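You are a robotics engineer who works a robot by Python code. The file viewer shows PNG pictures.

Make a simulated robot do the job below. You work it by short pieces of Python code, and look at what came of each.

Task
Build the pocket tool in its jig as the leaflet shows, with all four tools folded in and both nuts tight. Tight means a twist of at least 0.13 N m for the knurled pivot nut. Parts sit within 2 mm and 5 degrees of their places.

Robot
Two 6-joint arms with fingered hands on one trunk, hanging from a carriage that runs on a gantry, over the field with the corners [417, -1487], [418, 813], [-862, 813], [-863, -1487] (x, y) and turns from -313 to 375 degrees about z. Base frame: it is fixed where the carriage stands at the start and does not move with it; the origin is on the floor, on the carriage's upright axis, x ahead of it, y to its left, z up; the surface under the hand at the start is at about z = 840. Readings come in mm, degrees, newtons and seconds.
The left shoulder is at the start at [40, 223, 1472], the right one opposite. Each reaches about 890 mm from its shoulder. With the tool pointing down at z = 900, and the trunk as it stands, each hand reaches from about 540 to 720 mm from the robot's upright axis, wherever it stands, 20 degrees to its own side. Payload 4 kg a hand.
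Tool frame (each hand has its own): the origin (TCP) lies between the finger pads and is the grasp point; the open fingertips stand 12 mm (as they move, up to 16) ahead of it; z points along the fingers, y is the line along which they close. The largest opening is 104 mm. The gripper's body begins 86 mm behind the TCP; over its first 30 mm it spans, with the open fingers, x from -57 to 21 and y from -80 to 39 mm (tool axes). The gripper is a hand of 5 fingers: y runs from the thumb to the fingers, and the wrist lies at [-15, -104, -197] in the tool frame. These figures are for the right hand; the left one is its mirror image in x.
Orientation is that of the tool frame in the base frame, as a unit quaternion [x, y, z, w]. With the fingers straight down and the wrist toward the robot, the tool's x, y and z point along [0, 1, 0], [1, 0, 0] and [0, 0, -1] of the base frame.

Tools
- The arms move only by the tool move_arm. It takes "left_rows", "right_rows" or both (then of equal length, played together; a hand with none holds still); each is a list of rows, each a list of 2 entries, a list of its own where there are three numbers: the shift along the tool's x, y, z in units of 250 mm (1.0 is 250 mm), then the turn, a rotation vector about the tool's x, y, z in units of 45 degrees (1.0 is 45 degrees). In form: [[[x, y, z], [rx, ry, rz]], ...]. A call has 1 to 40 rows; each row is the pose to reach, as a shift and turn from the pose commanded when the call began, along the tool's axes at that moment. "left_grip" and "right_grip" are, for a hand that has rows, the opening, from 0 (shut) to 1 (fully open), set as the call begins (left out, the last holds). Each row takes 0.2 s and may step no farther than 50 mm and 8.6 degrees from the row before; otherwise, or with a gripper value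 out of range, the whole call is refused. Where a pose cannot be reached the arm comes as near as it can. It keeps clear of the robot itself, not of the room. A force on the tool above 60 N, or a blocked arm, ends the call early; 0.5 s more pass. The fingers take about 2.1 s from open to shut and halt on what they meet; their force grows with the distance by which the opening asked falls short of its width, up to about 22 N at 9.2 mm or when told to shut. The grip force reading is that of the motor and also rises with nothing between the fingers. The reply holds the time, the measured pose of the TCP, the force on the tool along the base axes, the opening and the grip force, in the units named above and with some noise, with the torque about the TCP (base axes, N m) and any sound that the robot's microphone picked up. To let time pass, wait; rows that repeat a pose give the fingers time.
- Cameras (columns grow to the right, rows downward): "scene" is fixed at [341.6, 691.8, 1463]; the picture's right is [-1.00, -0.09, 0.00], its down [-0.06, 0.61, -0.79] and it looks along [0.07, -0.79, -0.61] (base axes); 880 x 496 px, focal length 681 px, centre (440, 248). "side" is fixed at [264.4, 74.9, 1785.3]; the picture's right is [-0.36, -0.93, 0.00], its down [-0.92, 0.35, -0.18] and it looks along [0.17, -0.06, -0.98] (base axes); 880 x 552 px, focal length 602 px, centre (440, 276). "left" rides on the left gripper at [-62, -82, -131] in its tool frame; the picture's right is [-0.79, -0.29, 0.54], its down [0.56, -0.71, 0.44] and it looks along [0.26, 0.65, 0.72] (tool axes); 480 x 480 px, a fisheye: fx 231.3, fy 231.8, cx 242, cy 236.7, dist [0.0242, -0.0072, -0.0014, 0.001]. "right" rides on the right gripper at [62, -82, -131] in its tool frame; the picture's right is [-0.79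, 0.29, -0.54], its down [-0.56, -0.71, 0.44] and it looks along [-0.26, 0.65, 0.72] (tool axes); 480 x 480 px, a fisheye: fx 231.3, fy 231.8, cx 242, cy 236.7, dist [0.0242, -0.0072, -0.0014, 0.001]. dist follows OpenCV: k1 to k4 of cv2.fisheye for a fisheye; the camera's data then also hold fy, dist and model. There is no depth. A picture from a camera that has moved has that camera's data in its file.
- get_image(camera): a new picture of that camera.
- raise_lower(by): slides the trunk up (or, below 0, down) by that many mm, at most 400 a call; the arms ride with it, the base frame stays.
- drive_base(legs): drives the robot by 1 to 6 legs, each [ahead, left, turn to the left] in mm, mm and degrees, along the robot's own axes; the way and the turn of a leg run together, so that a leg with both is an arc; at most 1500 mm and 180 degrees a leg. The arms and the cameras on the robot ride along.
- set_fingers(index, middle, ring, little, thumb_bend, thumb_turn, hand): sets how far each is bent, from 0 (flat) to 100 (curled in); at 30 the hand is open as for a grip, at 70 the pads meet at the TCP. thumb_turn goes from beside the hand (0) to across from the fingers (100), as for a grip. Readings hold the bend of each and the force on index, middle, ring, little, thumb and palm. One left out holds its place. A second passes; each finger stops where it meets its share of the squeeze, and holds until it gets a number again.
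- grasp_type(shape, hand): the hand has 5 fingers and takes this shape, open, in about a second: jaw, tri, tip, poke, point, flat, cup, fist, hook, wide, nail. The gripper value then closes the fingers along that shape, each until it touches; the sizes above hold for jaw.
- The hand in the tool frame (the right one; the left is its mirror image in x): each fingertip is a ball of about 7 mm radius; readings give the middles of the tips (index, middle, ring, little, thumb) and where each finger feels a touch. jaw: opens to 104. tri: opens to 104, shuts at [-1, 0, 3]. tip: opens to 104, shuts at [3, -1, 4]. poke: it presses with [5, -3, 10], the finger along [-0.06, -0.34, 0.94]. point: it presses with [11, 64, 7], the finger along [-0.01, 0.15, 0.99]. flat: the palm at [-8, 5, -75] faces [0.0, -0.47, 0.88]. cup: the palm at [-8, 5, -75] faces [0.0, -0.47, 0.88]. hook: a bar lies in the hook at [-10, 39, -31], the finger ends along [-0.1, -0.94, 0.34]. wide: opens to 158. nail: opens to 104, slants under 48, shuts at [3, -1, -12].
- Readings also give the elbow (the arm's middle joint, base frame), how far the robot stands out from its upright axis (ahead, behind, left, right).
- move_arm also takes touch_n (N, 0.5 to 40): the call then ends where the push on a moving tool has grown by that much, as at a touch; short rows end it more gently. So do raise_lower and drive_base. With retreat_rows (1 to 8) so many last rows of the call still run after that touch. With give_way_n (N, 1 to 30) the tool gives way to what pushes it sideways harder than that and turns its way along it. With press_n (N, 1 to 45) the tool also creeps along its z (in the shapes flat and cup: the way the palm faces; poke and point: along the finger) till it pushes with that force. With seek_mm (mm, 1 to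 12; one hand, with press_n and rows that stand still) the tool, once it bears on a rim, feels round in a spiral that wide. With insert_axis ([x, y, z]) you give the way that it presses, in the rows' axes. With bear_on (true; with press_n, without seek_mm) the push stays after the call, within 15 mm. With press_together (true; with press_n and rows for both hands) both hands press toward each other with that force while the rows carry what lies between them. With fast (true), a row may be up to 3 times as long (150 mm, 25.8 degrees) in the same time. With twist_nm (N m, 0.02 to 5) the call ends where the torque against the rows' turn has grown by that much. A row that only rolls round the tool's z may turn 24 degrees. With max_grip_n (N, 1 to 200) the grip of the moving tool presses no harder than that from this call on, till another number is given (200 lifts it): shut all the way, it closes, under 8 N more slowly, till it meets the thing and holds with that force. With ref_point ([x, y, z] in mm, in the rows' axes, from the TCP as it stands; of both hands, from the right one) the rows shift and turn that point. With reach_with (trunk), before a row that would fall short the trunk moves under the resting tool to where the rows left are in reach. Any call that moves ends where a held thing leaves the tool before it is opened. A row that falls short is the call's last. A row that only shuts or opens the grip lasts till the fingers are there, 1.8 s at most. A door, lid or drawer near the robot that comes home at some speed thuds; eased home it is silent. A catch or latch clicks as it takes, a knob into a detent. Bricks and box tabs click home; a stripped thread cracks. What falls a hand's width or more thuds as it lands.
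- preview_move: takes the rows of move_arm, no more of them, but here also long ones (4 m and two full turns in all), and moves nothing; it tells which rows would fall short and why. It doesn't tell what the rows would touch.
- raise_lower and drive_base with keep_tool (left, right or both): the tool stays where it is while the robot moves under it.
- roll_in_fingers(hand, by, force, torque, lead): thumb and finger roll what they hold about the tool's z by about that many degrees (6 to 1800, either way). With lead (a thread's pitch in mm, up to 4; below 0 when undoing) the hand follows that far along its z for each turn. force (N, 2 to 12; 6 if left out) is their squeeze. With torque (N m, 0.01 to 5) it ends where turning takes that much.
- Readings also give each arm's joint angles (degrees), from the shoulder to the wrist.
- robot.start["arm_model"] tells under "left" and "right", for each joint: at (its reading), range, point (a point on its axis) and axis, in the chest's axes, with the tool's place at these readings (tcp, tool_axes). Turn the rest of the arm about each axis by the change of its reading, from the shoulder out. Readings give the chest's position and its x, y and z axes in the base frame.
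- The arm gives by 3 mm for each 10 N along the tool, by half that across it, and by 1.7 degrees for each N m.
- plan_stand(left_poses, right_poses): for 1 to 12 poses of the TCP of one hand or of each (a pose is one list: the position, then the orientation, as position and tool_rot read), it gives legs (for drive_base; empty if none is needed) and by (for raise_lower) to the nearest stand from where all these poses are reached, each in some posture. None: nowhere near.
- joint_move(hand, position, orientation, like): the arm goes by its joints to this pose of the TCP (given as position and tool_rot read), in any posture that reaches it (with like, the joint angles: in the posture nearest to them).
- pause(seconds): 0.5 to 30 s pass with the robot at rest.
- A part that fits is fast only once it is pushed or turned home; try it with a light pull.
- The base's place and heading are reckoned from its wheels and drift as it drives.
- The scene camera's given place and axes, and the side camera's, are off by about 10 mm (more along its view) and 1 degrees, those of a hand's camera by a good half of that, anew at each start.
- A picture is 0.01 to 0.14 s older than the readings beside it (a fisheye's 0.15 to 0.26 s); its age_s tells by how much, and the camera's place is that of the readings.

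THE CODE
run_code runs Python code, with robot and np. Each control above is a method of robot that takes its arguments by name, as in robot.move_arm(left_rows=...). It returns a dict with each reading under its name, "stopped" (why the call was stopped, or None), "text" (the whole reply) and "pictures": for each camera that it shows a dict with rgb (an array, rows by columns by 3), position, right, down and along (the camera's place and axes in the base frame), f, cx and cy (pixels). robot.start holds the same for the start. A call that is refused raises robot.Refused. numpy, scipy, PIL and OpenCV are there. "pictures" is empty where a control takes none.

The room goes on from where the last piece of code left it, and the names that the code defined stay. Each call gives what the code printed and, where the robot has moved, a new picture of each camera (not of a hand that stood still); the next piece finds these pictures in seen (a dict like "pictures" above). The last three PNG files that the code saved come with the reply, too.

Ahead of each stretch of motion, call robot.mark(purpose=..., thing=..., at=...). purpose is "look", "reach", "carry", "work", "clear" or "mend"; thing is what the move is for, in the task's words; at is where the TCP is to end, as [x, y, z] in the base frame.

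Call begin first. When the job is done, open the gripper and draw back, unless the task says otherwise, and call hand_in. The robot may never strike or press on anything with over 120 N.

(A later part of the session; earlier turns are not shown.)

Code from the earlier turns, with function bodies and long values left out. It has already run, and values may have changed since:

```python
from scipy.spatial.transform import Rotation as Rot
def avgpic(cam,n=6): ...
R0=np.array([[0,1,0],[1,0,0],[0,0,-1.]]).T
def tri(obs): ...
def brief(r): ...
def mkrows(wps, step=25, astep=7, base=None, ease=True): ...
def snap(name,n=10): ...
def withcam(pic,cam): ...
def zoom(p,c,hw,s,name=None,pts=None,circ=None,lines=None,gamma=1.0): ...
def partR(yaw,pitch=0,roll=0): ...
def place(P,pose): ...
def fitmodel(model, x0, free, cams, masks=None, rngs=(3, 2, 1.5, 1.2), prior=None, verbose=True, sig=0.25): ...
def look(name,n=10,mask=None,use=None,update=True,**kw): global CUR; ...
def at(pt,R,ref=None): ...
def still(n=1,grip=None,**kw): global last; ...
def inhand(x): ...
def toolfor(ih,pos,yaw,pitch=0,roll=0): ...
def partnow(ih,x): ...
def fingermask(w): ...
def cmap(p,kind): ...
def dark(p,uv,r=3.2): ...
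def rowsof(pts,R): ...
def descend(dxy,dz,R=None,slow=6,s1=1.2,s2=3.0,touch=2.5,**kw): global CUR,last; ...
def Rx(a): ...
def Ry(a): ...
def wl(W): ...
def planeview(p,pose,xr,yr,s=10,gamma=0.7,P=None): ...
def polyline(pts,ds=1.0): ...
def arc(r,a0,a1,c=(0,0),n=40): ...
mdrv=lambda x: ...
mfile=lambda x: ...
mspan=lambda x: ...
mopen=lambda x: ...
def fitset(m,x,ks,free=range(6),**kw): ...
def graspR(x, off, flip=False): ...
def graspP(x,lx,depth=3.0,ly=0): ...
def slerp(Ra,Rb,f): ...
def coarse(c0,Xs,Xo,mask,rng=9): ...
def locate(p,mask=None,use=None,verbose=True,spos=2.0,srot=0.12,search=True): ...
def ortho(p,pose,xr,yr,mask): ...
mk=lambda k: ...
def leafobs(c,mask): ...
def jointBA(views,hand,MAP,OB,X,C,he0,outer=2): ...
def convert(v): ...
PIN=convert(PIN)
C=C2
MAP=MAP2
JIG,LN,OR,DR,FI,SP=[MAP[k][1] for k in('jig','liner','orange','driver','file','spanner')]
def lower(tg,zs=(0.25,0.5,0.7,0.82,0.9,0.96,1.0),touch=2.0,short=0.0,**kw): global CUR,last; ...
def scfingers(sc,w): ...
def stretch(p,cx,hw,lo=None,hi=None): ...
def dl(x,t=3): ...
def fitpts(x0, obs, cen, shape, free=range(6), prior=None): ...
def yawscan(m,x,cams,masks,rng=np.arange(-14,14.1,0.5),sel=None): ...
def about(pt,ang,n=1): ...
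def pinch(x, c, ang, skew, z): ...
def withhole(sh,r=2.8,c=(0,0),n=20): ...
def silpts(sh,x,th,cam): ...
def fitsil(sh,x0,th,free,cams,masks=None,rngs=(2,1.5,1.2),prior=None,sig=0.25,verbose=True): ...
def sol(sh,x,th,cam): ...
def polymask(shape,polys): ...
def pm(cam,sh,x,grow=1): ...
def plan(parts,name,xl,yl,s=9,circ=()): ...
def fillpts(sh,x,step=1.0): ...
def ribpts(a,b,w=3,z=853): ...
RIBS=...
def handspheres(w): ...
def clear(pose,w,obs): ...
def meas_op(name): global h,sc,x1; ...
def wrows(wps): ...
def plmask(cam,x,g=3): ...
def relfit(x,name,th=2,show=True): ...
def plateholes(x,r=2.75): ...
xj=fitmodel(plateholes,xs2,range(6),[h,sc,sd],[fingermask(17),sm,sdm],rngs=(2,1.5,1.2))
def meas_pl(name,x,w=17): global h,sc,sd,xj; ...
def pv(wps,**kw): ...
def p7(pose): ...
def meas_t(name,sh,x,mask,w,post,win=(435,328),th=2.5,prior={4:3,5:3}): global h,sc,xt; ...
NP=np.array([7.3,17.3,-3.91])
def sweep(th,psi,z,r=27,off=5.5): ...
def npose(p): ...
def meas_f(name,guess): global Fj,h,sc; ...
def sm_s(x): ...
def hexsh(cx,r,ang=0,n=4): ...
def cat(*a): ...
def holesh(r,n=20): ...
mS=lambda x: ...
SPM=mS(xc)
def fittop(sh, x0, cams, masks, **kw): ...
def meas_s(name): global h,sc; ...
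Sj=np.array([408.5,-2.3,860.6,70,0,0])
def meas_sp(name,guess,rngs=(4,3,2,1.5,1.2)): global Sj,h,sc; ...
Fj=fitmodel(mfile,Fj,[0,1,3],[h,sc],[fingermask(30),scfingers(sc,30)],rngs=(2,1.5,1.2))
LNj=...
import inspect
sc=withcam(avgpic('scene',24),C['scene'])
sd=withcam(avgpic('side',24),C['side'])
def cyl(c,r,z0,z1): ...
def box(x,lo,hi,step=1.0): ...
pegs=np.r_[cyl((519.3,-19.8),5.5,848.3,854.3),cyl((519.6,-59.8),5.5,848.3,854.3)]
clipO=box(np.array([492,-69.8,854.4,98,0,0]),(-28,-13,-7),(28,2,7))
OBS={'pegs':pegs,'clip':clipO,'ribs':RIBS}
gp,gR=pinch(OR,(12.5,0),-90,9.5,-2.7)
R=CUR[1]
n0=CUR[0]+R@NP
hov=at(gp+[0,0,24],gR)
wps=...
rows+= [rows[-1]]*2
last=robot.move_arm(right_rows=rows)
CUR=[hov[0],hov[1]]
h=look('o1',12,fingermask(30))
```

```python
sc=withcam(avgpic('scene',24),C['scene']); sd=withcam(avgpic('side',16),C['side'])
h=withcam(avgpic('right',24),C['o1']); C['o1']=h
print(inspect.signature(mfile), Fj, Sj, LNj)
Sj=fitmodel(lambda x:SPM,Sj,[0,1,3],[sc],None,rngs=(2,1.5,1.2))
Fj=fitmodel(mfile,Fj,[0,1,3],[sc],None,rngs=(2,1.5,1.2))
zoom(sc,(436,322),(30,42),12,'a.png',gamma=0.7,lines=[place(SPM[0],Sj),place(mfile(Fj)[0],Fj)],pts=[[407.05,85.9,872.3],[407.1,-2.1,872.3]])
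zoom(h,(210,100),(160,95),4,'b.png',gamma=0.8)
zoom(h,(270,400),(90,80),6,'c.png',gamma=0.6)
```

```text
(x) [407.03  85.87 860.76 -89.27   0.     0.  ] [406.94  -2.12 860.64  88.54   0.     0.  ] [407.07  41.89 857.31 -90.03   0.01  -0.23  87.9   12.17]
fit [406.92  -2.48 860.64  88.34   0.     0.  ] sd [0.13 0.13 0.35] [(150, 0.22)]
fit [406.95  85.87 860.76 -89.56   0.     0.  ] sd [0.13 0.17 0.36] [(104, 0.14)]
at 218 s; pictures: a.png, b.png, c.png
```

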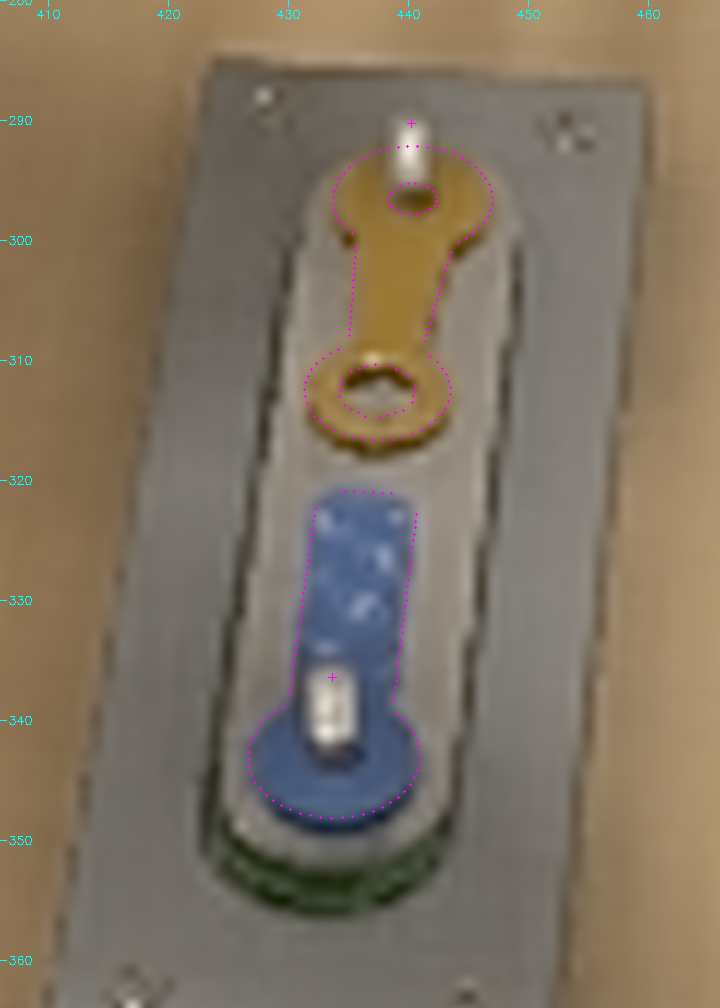

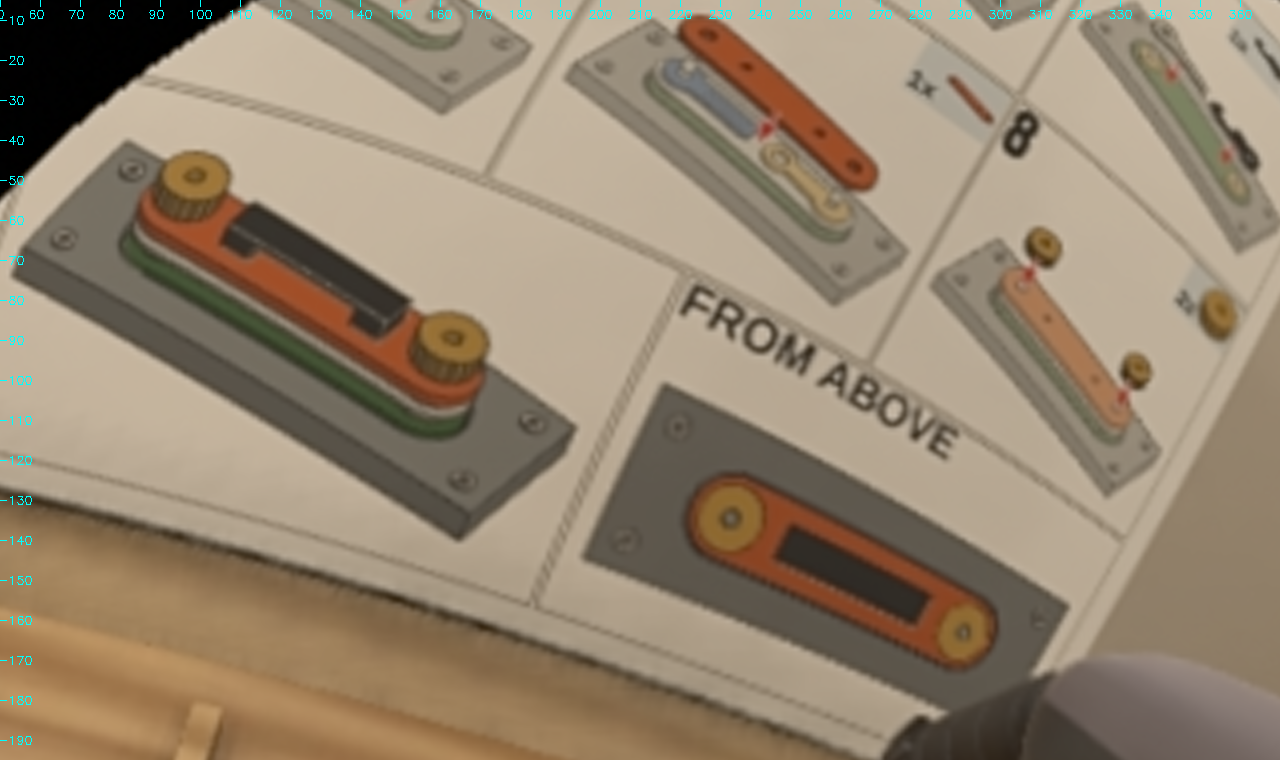

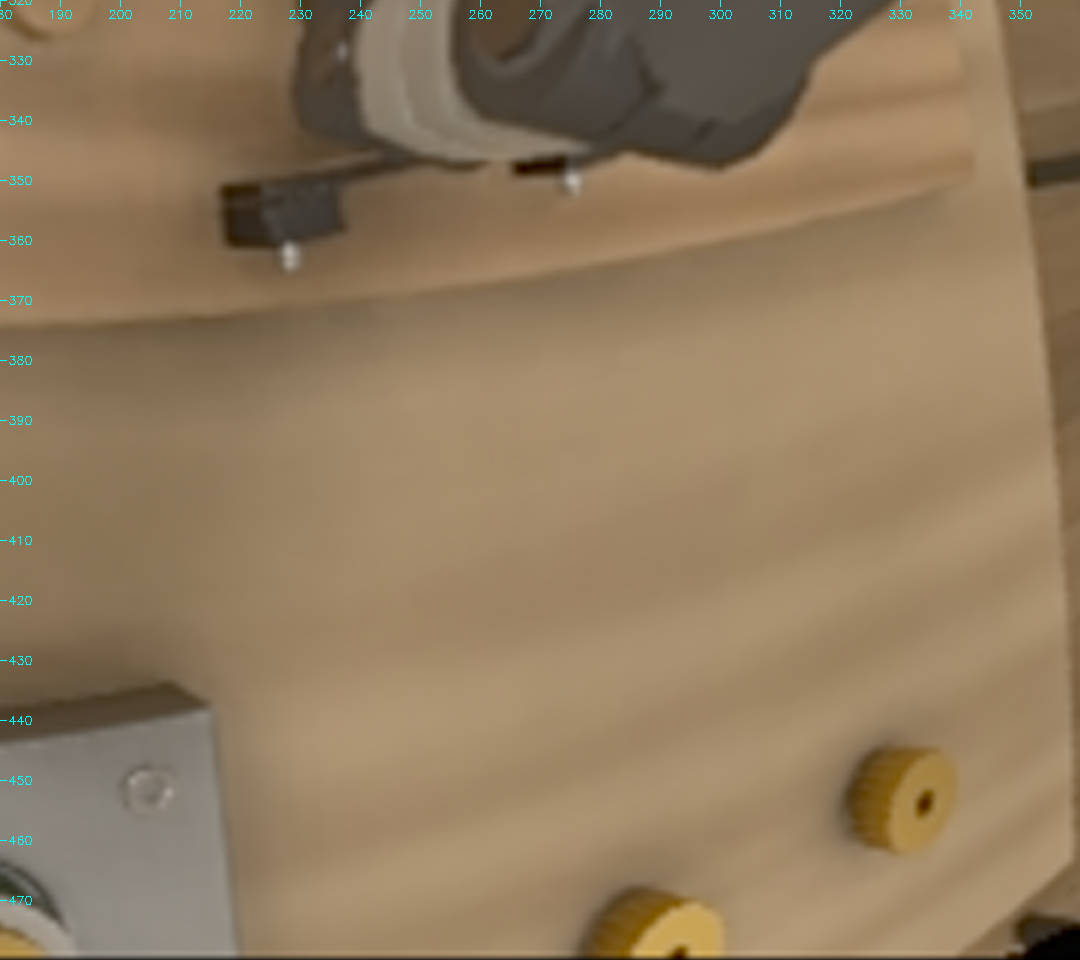

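```python
PL=np.array([406.95,85.87,872.3]); PR=np.array([406.95,-2.2,872.3])
gp2=gp-gR@np.array([0,0.8,0])
P=at(gp2,gR)
pts=[P[0]+[0,0,dz] for dz in (19,13,8,4,1.5,0.3,0.3,0.3)]
robot.mark(purpose='reach',thing='orange scale',at=P[0].tolist())
last=robot.move_arm(right_rows=rowsof(pts,gR),right_grip=26/104,touch_n=3.0); brief(last); CUR=[pts[-1],gR]
h=look('o2',12,fingermask(26)); sc=withcam(avgpic('scene',12),C['scene'])
print('PIN',CUR[0]+CUR[1]@PIN,'want',gp2)
zoom(h,(245,290),(70,80),6,'a.png',gamma=0.7,lines=[place(plateholes(OR)[0],OR)],pts=[CUR[0]+CUR[1]@PIN])
zoom(sc,(355,268),(45,32),10,'b.png',gamma=0.7,lines=[place(plateholes(OR)[0],OR)],pts=[CUR[0]+CUR[1]@PIN])
```

```text
t 219.9 pos [548.1 -59.8 844.9] rpy [  0.36  -0.5  -25.42] F [-0.2, -0.5, -0.3] [-0.14, 0.41, 0.19] T [-0.01, 0.0, -0.01] w 24.5 gf 0.1 ff [0.1, 0.0, 0.0, 0.0, 0.0, 0.0] stopped None
   tips [8.4, 18.6, -11.8] [0.2, -21.2, -12.3] q [33.4, 25.5, 0.0, 20.5, 30.6, -21.8, -7.7]
   >> right joints allow a turn about the tool's z of: [0.0, 0.0]
loc d [-1.13 -0.64  0.83  0.08  0.07  0.1 ] sd [0.25 0.28 0.17] n 292 med 0.24 tool [548.88 -60.93 845.21] [  0.24  -0.29 -25.39]
   seen - expected [ 1.27 -0.8   0.2 ] [ 0.11 -0.15 -0.17]
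PIN [549.18 -55.13 849.13] want [547.91 -54.32 848.62]
at 220 s; pictures: scene, right, side, a.png, b.png
```

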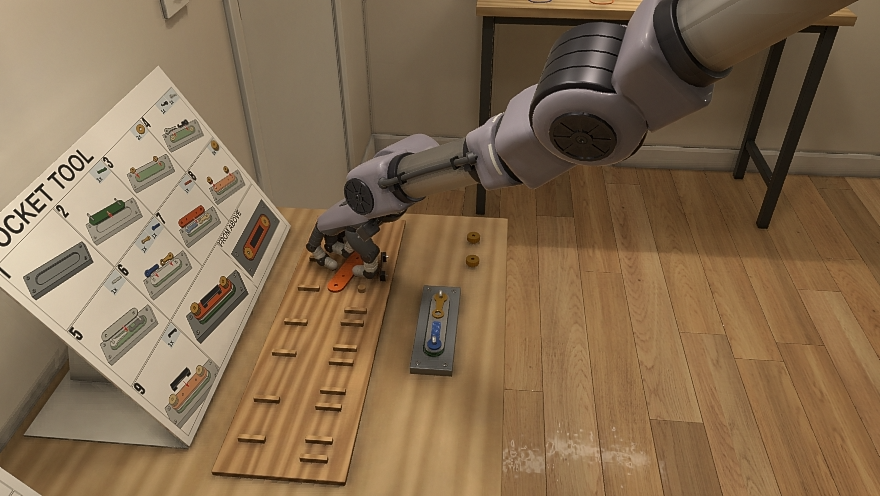

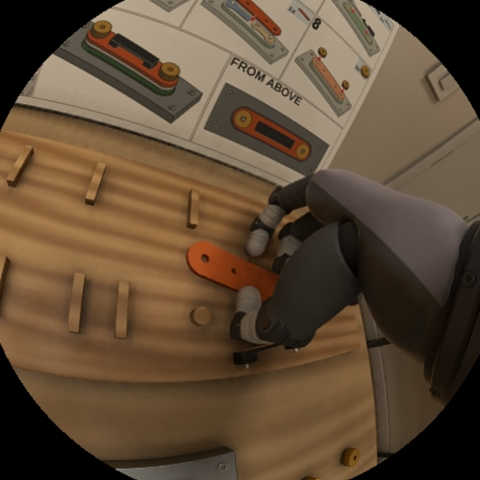

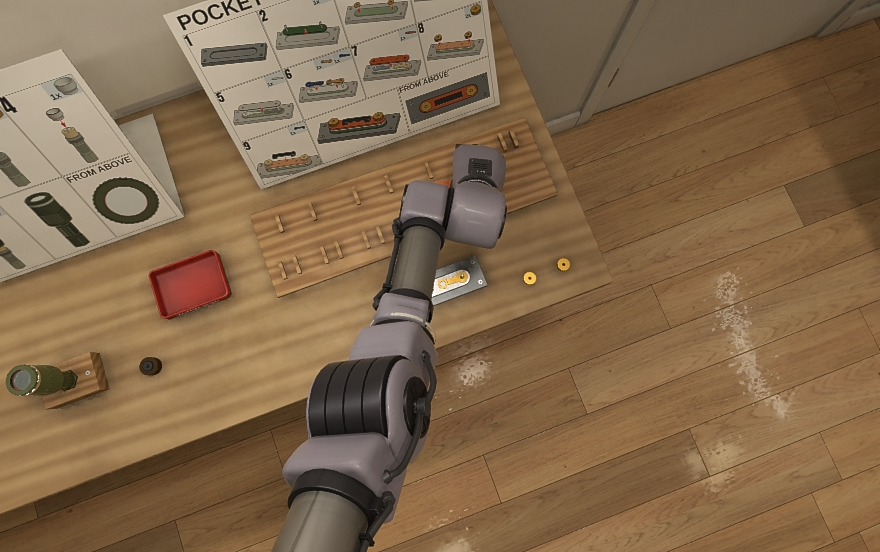

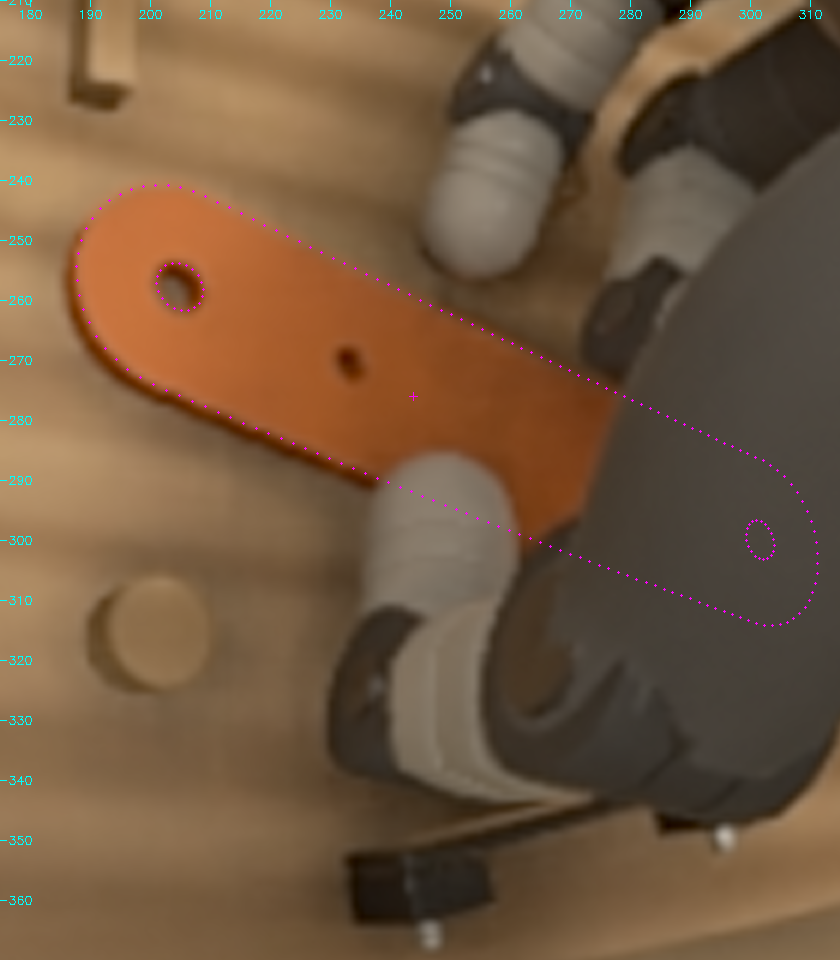

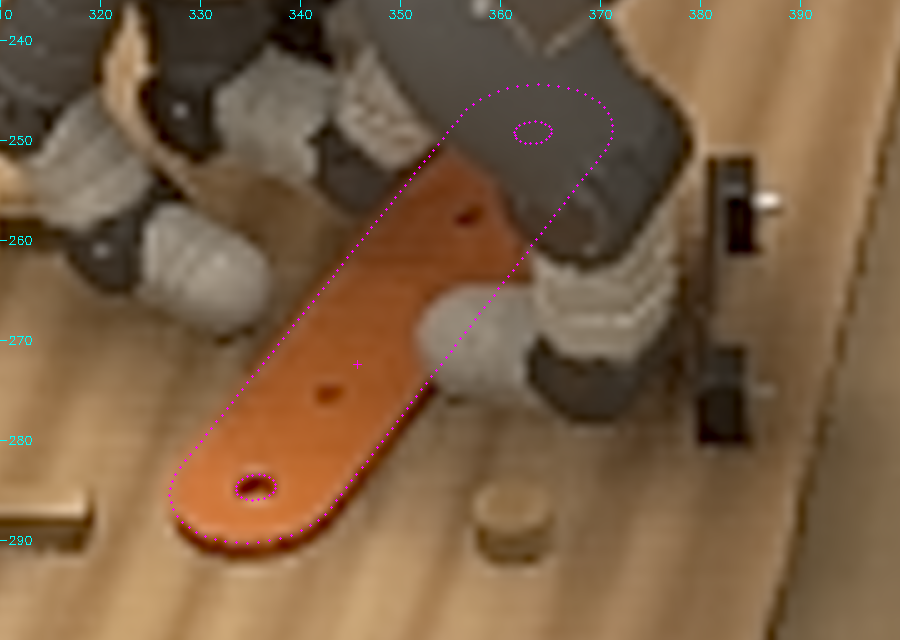

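```python
P=at(gp2+[0,0,-0.1],gR)
last=robot.move_arm(right_rows=rowsof([P[0]]*2,gR),touch_n=3.0); brief(last); CUR=[P[0],gR]
still(4,grip=0.0,max_grip_n=7)
ORg=MAP.pop('orange')
h=look('o3',12,fingermask(17)|plmask(h,OR) if False else fingermask(17)); sc=withcam(avgpic('scene',12),C['scene'])
print('PIN',CUR[0]+CUR[1]@PIN,'want',gp2)
scm=polymask((496,880),[[(300,220),(385,220),(385,262),(378,280),(350,280),(349,262),(347,252),(335,262),(343,268),(338,276),(300,276)]])
x=fitmodel(plateholes,OR,range(6),[h,sc],[fingermask(17),scm],rngs=(3,2,1.5,1.2),prior={2:0.5,4:0.5,5:1})
zoom(h,(245,290),(70,80),6,'a.png',gamma=0.7,lines=[place(plateholes(x)[0],x)],pts=[CUR[0]+CUR[1]@PIN])
zoom(sc,(355,268),(45,32),10,'b.png',gamma=0.7,lines=[place(plateholes(x)[0],x)],pts=[CUR[0]+CUR[1]@PIN])
```

```text
t 220.7 pos [547.7 -58.8 846.3] rpy [  0.42  -0.4  -25.58] F [0.4, 0.3, 0.3]  T [0.02, 0.04, -0.01] w 24.5 gf 0.0 ff [0.1, 0.0, 0.0, 0.0, 0.0, 0.0] stopped None
   tips [8.4, 18.6, -11.8] [0.2, -21.2, -12.3] q [31.7, 25.5, 0.0, 23.3, 29.2, -22.7, -5.4]
   >> right joints allow a turn about the tool's z of: [0.0, 0.0]
t 222.6 pos [547.9 -58.7 845.2] rpy [  0.42  -0.4  -25.58] F [-0.5, 0.4, 1.9] [-0.12, -0.12, 1.18] T [0.01, 0.04, 0.02] w 17.7 gf 6.9 ff [6.5, 0.0, 0.1, 0.0, 6.6, 0.0] stopped None
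   tips [7.3, 13.6, -12.7] [0.4, -18.2, -12.1] q [32.1, 25.4, 0.0, 22.5, 29.5, -22.4, -6.0]
   >> right joints allow a turn about the tool's z of: [0.0, 0.0]
   touch [[2.9, 9.5, -6.3], None, None, None, [-1.8, -12.6, -5.7]]
loc d [-0.51  0.55  1.5   0.04  0.07  0.09] sd [0.26 0.36 0.21] n 224 med 0.24 tool [547.66 -59.9  844.39] [  0.28  -0.28 -25.37]
   seen - expected [ 0.04  0.23 -0.22] [ 0.15 -0.17 -0.14]
PIN [547.96 -54.1  848.32] want [547.91 -54.32 848.62]
fit [545.37 -66.29 851.53  74.14   0.3   -0.53  88.14  11.96] sd [0.23 0.14 0.35 0.32 0.38 0.43] [(84, 0.14), (77, 0.23)]
at 223 s; pictures: scene, right, side, a.png, b.png
```

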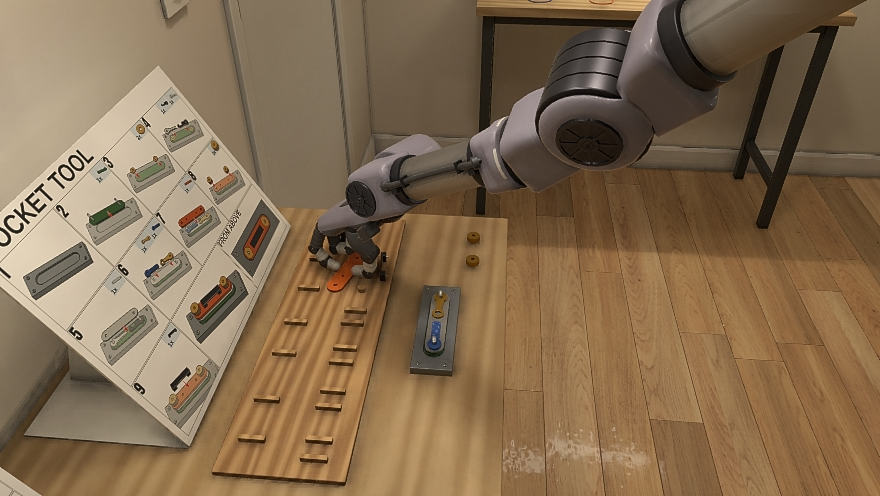

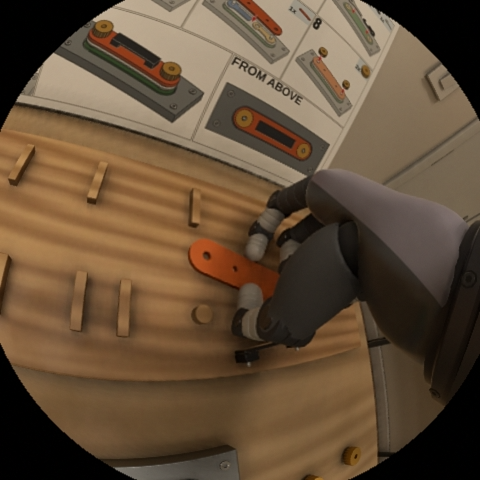

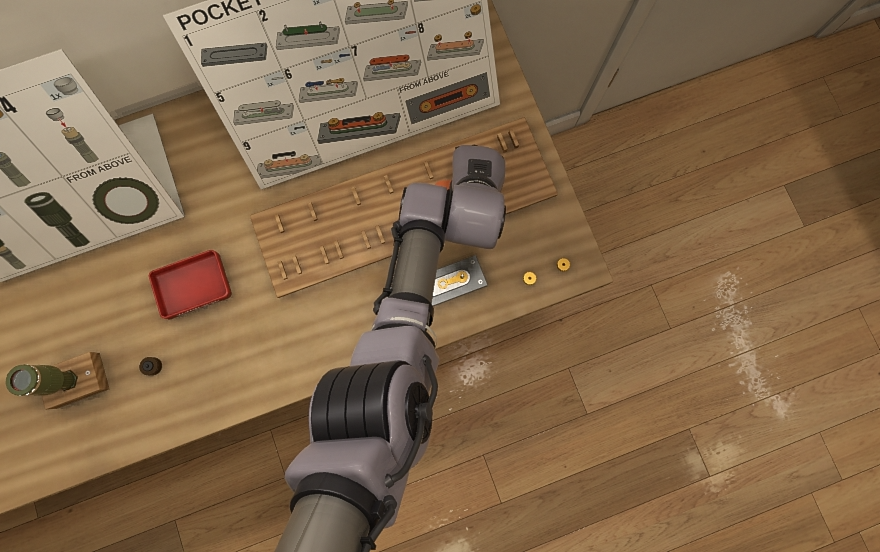

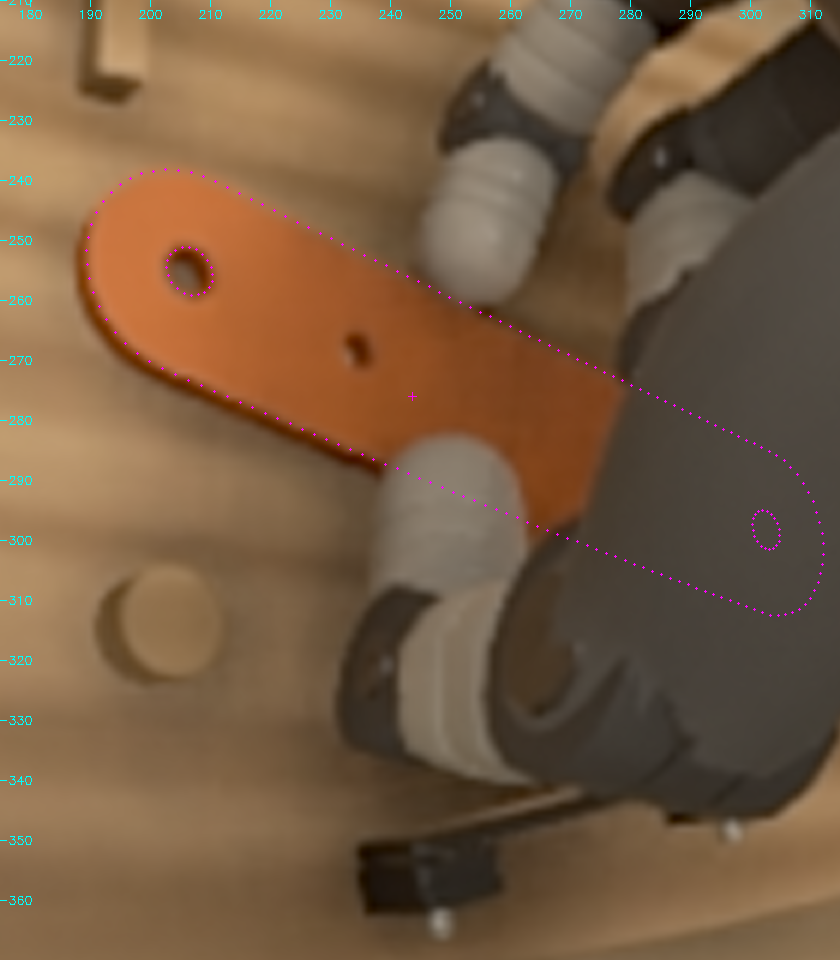

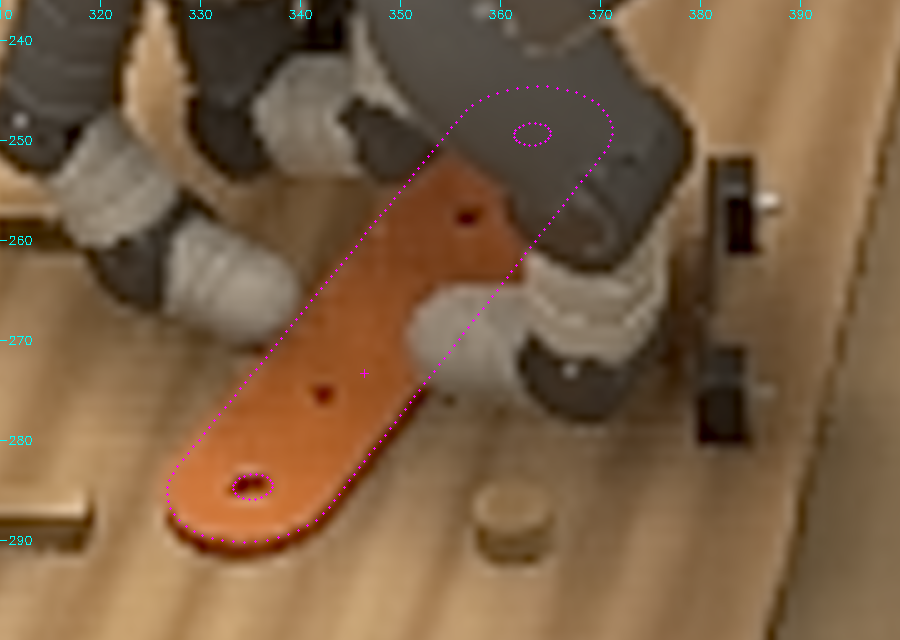

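```python
x[4]=0; x[5]=-0.2; x[2]=851.35; ORh=x.copy(); IH=inhand(x)
mid=(PL+PR)/2; yawT=np.degrees(np.arctan2(*(PL-PR)[1::-1])); print(mid,yawT)
T=toolfor(IH,[mid[0],mid[1],882.5],yawT)
p0,Rc=CUR
wps=[(p0+[0,0,8],Rc),(p0+[-2,1,18],Rc),(p0+[-14,10,38],slerp(Rc,T[1],0.1)),(T[0]+[22,-14,14],slerp(Rc,T[1],0.9)),(T[0]+[3,-2,7],T[1]),T]
pv(wps)
robot.mark(purpose='carry',thing='orange scale',at=toolfor(IH,[mid[0],mid[1],865.5],yawT)[0].tolist())
rows=wrows([(p0+[0,0,3],Rc),wps[0],wps[1]])
rows2=mkrows(wps[1:],step=16,astep=4,base=CUR)
rows=rows+[r for r in rows2 if np.linalg.norm(r[0])*250>24]; rows+=[rows[-1]]*2
last=robot.move_arm(right_rows=rows); brief(last); CUR=[T[0],T[1]]
h=snap('tmp',4)
```

```text
[406.95  41.84 872.3 ] 90.0
t 226.5 pos [407.   48.4 874.9] rpy [ 0.04 -0.48 -9.49] F [-0.7, 0.0, -0.8] [-0.26, -0.2, -0.22] T [-0.01, 0.04, -0.03] w 17.7 gf 7.0 ff [6.6, 0.0, 0.0, 0.0, 6.7, 0.0] stopped None
   tips [6.7, 14.4, -12.3] [-0.1, -17.5, -13.1] q [-16.7, 30.2, 0.0, 89.4, 21.4, -36.0, 14.2]
   >> right joints allow a turn about the tool's z of: [180.0, -150.0]
at 226 s; pictures: scene, right, side
```

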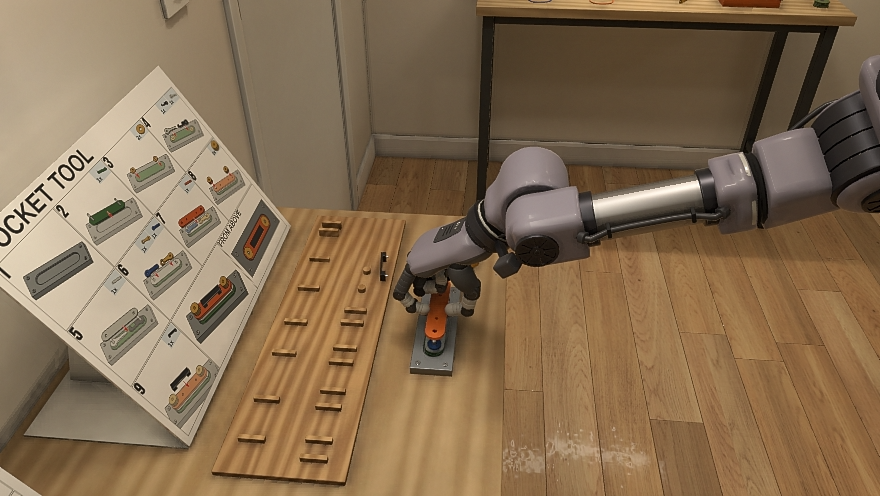

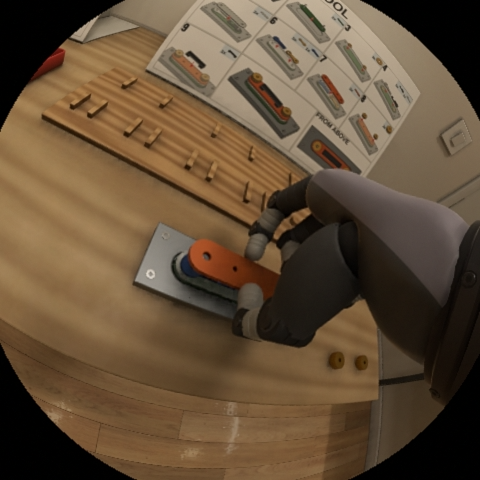

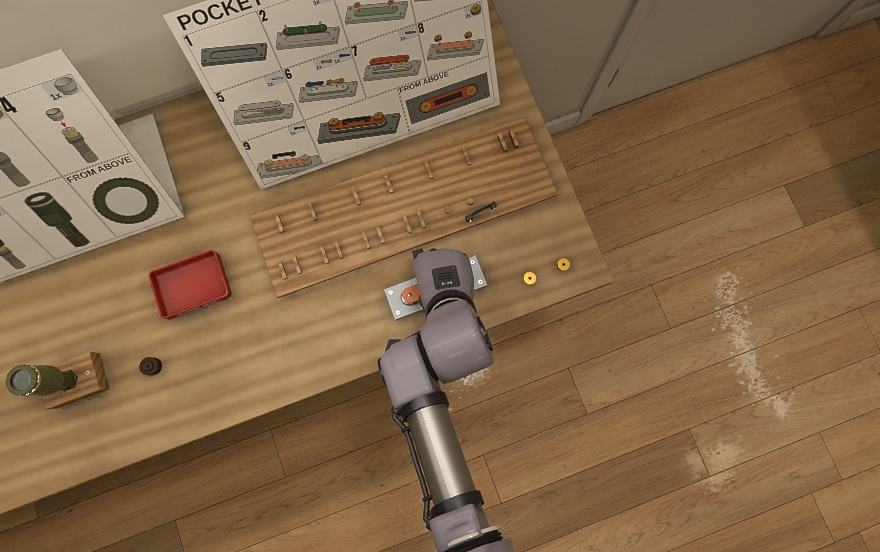

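```python
LMo=fingermask(17)|plmask(C['o3'],ORh,4)
def meas_or(name,search=7):
    global h,sc,sd,xj
    h=look(name,12,LMo,search=search); sc=withcam(avgpic('scene',16),C['scene']); sd=withcam(avgpic('side',16),C['side'])
    x=partnow(IH,ORh); print('expected',x); sm,sdm=relfit(x,name)
    sdm=polymask((552,880),[[(414,240),(475,240),(480,290),(475,330),(426,330),(417,290)]])
    xj=fitmodel(plateholes,x,range(6),[h,sc,sd],[fingermask(17),sm,sdm],rngs=(2.5,2,1.5,1.2))
    print(place(np.array([[-44,0],[44,0]]),xj))
    zoom(h,(225,270),(55,45),8,'a.png',gamma=0.7,lines=[place(plateholes(xj)[0],xj)],pts=[PL,PR])
    zoom(sc,(437,318),(30,42),12,'b.png',gamma=0.7,lines=[place(plateholes(xj)[0],xj)],pts=[PL,PR])
    zoom(sd,(412,295),(22,22),16,'c.png',gamma=1,lines=[place(plateholes(xj)[0],xj)],pts=[PL,PR])
meas_or('o4')
```

```text
loc d [ 0.33 -0.39 -1.13 -0.01 -0.07  0.04] sd [0.32 0.33 0.36] n 315 med 0.12 tool [406.57  47.51 875.02] [-0.04 -0.42 -9.57]
   seen - expected [-0.81 -1.1  -0.52] [-0.35 -0.28 -0.06]
expected [406.1   40.78 882.02  89.94  -0.35  -0.28  88.14  11.96]
fit [406.18  40.36 881.63  89.66  -0.54  -0.56  88.14  11.96] sd [0.08 0.09 0.21 0.11 0.27 0.44] [(84, 0.14), (115, 0.14), (61, 0.17)]
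[[405.92  -3.64 882.05]
 [406.44  84.35 881.22]]
at 226 s; pictures: a.png, b.png, c.png
```

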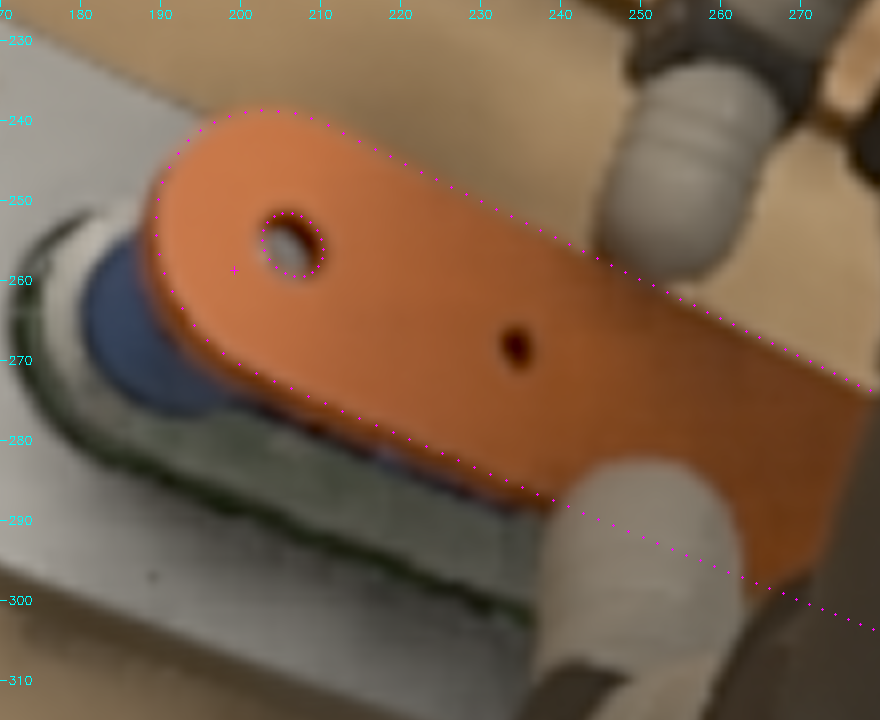

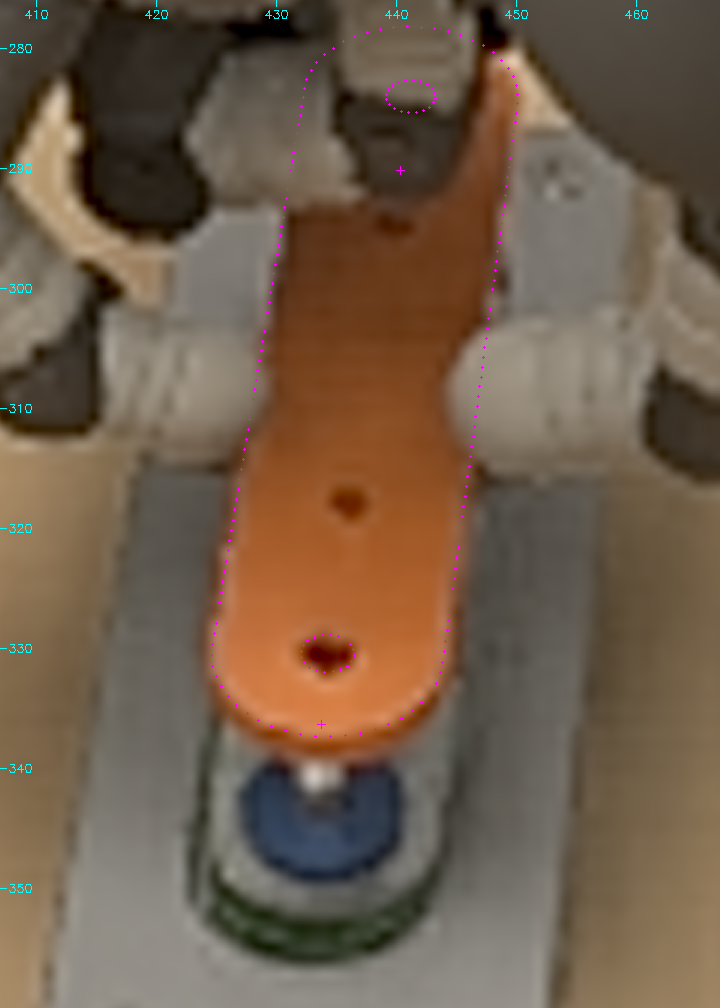

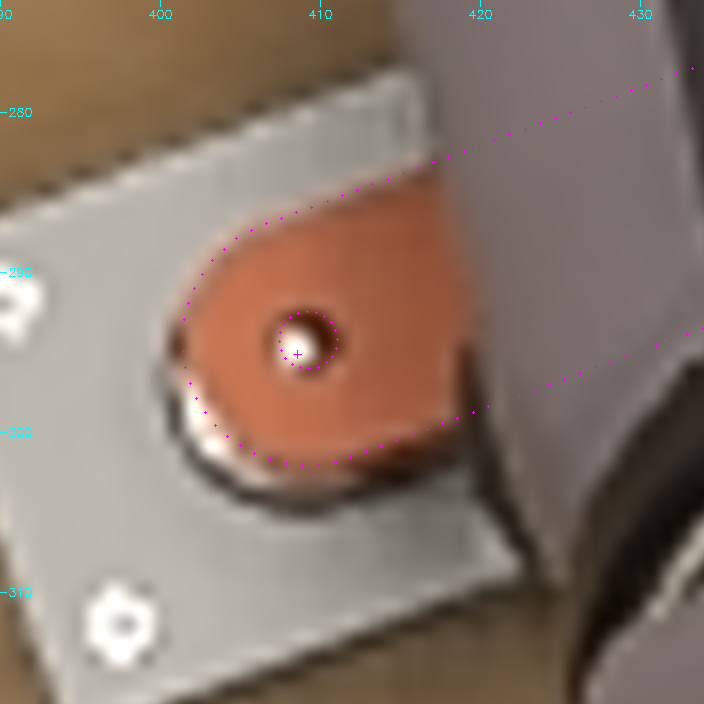

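```python
IH=inhand(xj); ORh2=xj.copy()
wps=[toolfor(IH,[406.95,41.84,z],90,-0.1,-0.2) for z in (880.5,879.2,878,877,876,875,874,872.5,871,869,867.5,866.3,866.3,866.3)]
last=robot.move_arm(right_rows=wrows(wps),touch_n=3.5); brief(last)
if last['stopped'] is None: CUR=[wps[-1][0],wps[-1][1]]
else:
    print('stopped'); CUR=[wps[4][0],wps[4][1]]
meas_or('o5',search=10)
```

```text
t 229.7 pos [407.5  50.3 862.6] rpy [ 0.56  0.13 -9.08] F [0.6, -0.2, 0.4]  T [-0.02, 0.0, 0.03] w 17.1 gf 7.3 ff [6.9, 0.0, 0.1, 0.0, 6.1, 0.0] stopped stopped in row 13 (right hand): the force on the tool changed by as much as was asked; the commanded pose now lies on the row's line, as far along as the tool got
   tips [7.0, 14.1, -12.0] [1.3, -19.0, -13.4] q [-15.1, 29.0, 0.0, 86.7, 23.2, -35.5, 10.9]
   >> right joints allow a turn about the tool's z of: [180.0, -110.0]
   >> stopped in row 13 (right hand): the force on the tool changed by as much as was asked; the commanded pose now lies on the row's line, as far along as the tool got
stopped
loc d [ 0.91  0.3   0.15  0.02 -0.07 -0.02] sd [0.3  0.3  0.35] n 310 med 0.12 tool [407.68  49.42 862.34] [ 0.31  0.21 -9.05]
   seen - expected [ 0.42  0.37 -7.1 ] [0.01 0.2  0.18]
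expected [407.41  42.21 868.9   90.18  -0.09   0.    88.14  11.96]
fit [406.99  42.5  868.76  90.27   0.66  -0.65  88.14  11.96] sd [0.09 0.1  0.23 0.13 0.3  0.46] [(82, 0.14), (113, 0.19), (63, 0.11)]
[[407.2   -1.5  868.25]
 [406.78  86.49 869.27]]
at 230 s; pictures: scene, right, side, a.png, b.png, c.png
```

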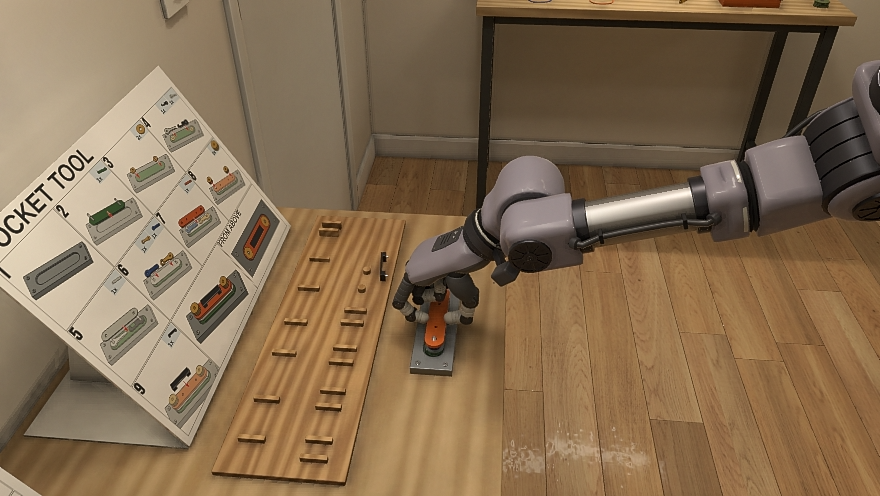

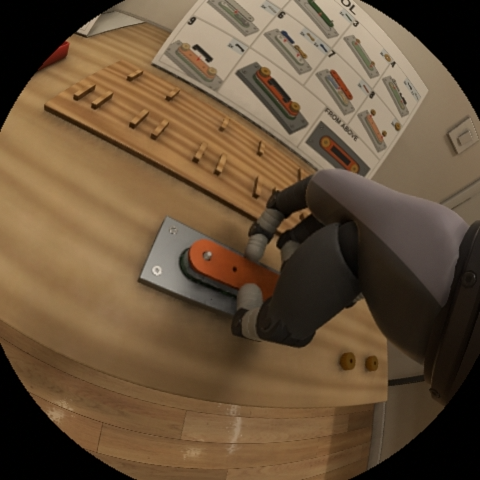

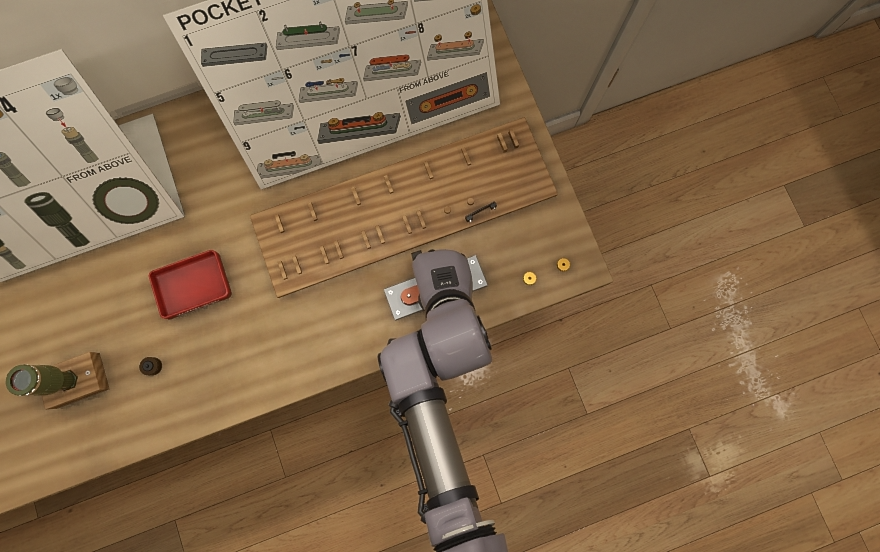

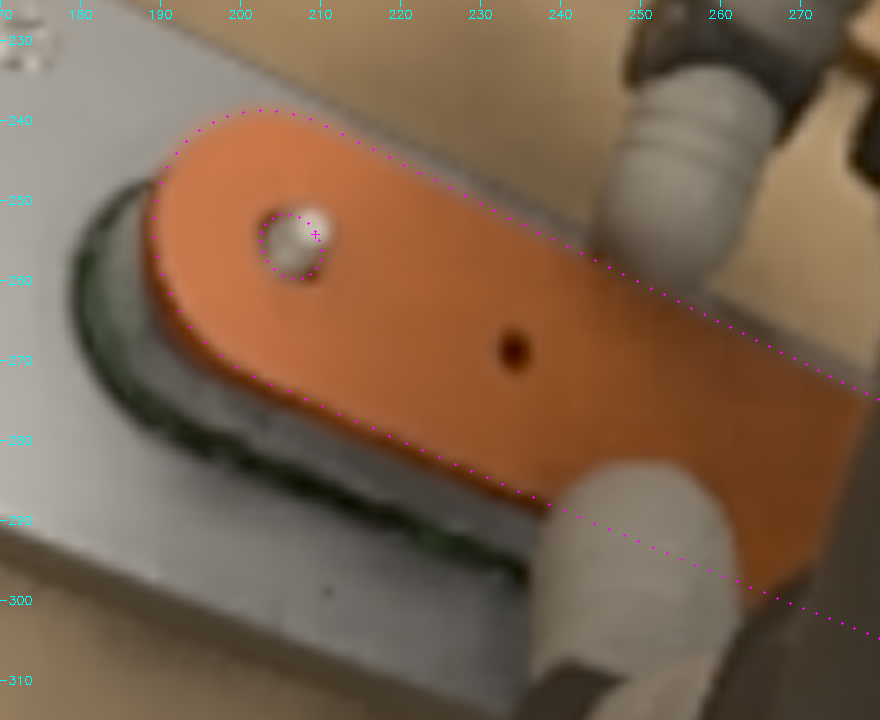

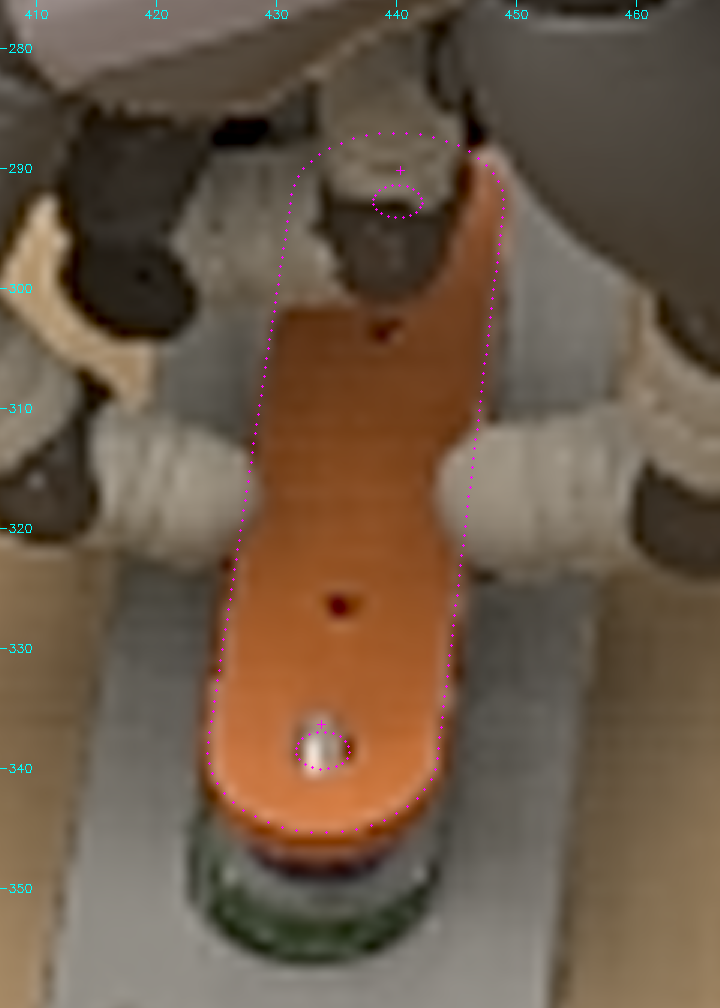

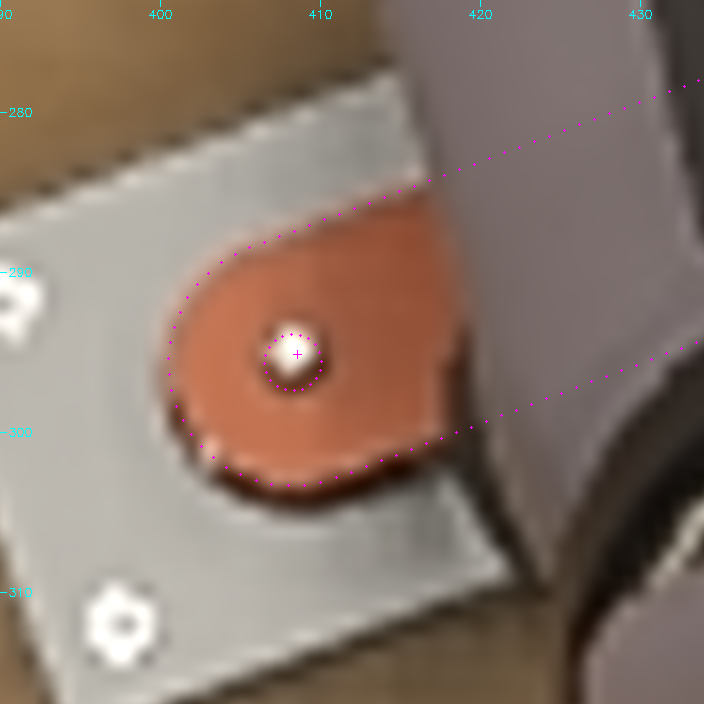

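```python
IH=inhand(xj); ORh3=xj.copy()
wps=[toolfor(IH,[406.75,41.95,z],90.05,0.1,-0.4) for z in (868.3,867.5,866.7,866.0,866.0,866.0)]
last=robot.move_arm(right_rows=wrows(wps),touch_n=3.5); brief(last)
if last['stopped'] is None: CUR=[wps[-1][0],wps[-1][1]]
else:
    print('stopped'); CUR=[wps[1][0],wps[1][1]]
meas_or('o6')
```

```text
t 231.0 pos [408.8  51.  860.8] rpy [ 0.09 -0.07 -8.92] F [-0.3, 0.7, -0.8] [0.38, -0.4, -0.69] T [-0.01, 0.03, 0.0] w 17.1 gf 6.9 ff [6.6, 0.0, 0.0, 0.0, 6.2, 0.0] stopped None
   tips [7.0, 14.1, -12.0] [1.3, -19.0, -13.4] q [-14.8, 28.6, 0.0, 86.0, 22.4, -35.1, 10.6]
   >> right joints allow a turn about the tool's z of: [170.0, -110.0]
loc d [ 0.19 -0.25  0.34  0.   -0.09  0.07] sd [0.3  0.3  0.34] n 312 med 0.15 tool [407.9   48.99 859.48] [-0.14  0.04 -8.99]
   seen - expected [ 0.47  0.18 -0.03] [ 0.09 -0.34  0.29]
expected [407.22  42.12 865.95  90.34   0.19  -0.74  88.14  11.96]
fit [407.23  42.15 866.04  90.1   -0.92  -0.85  88.14  11.96] sd [0.1  0.09 0.27 0.14 0.35 0.46] [(84, 0.14), (105, 0.19), (63, 0.23)]
[[407.31  -1.84 866.75]
 [407.15  86.15 865.34]]
at 231 s; pictures: scene, side, a.png, b.png, c.png
```

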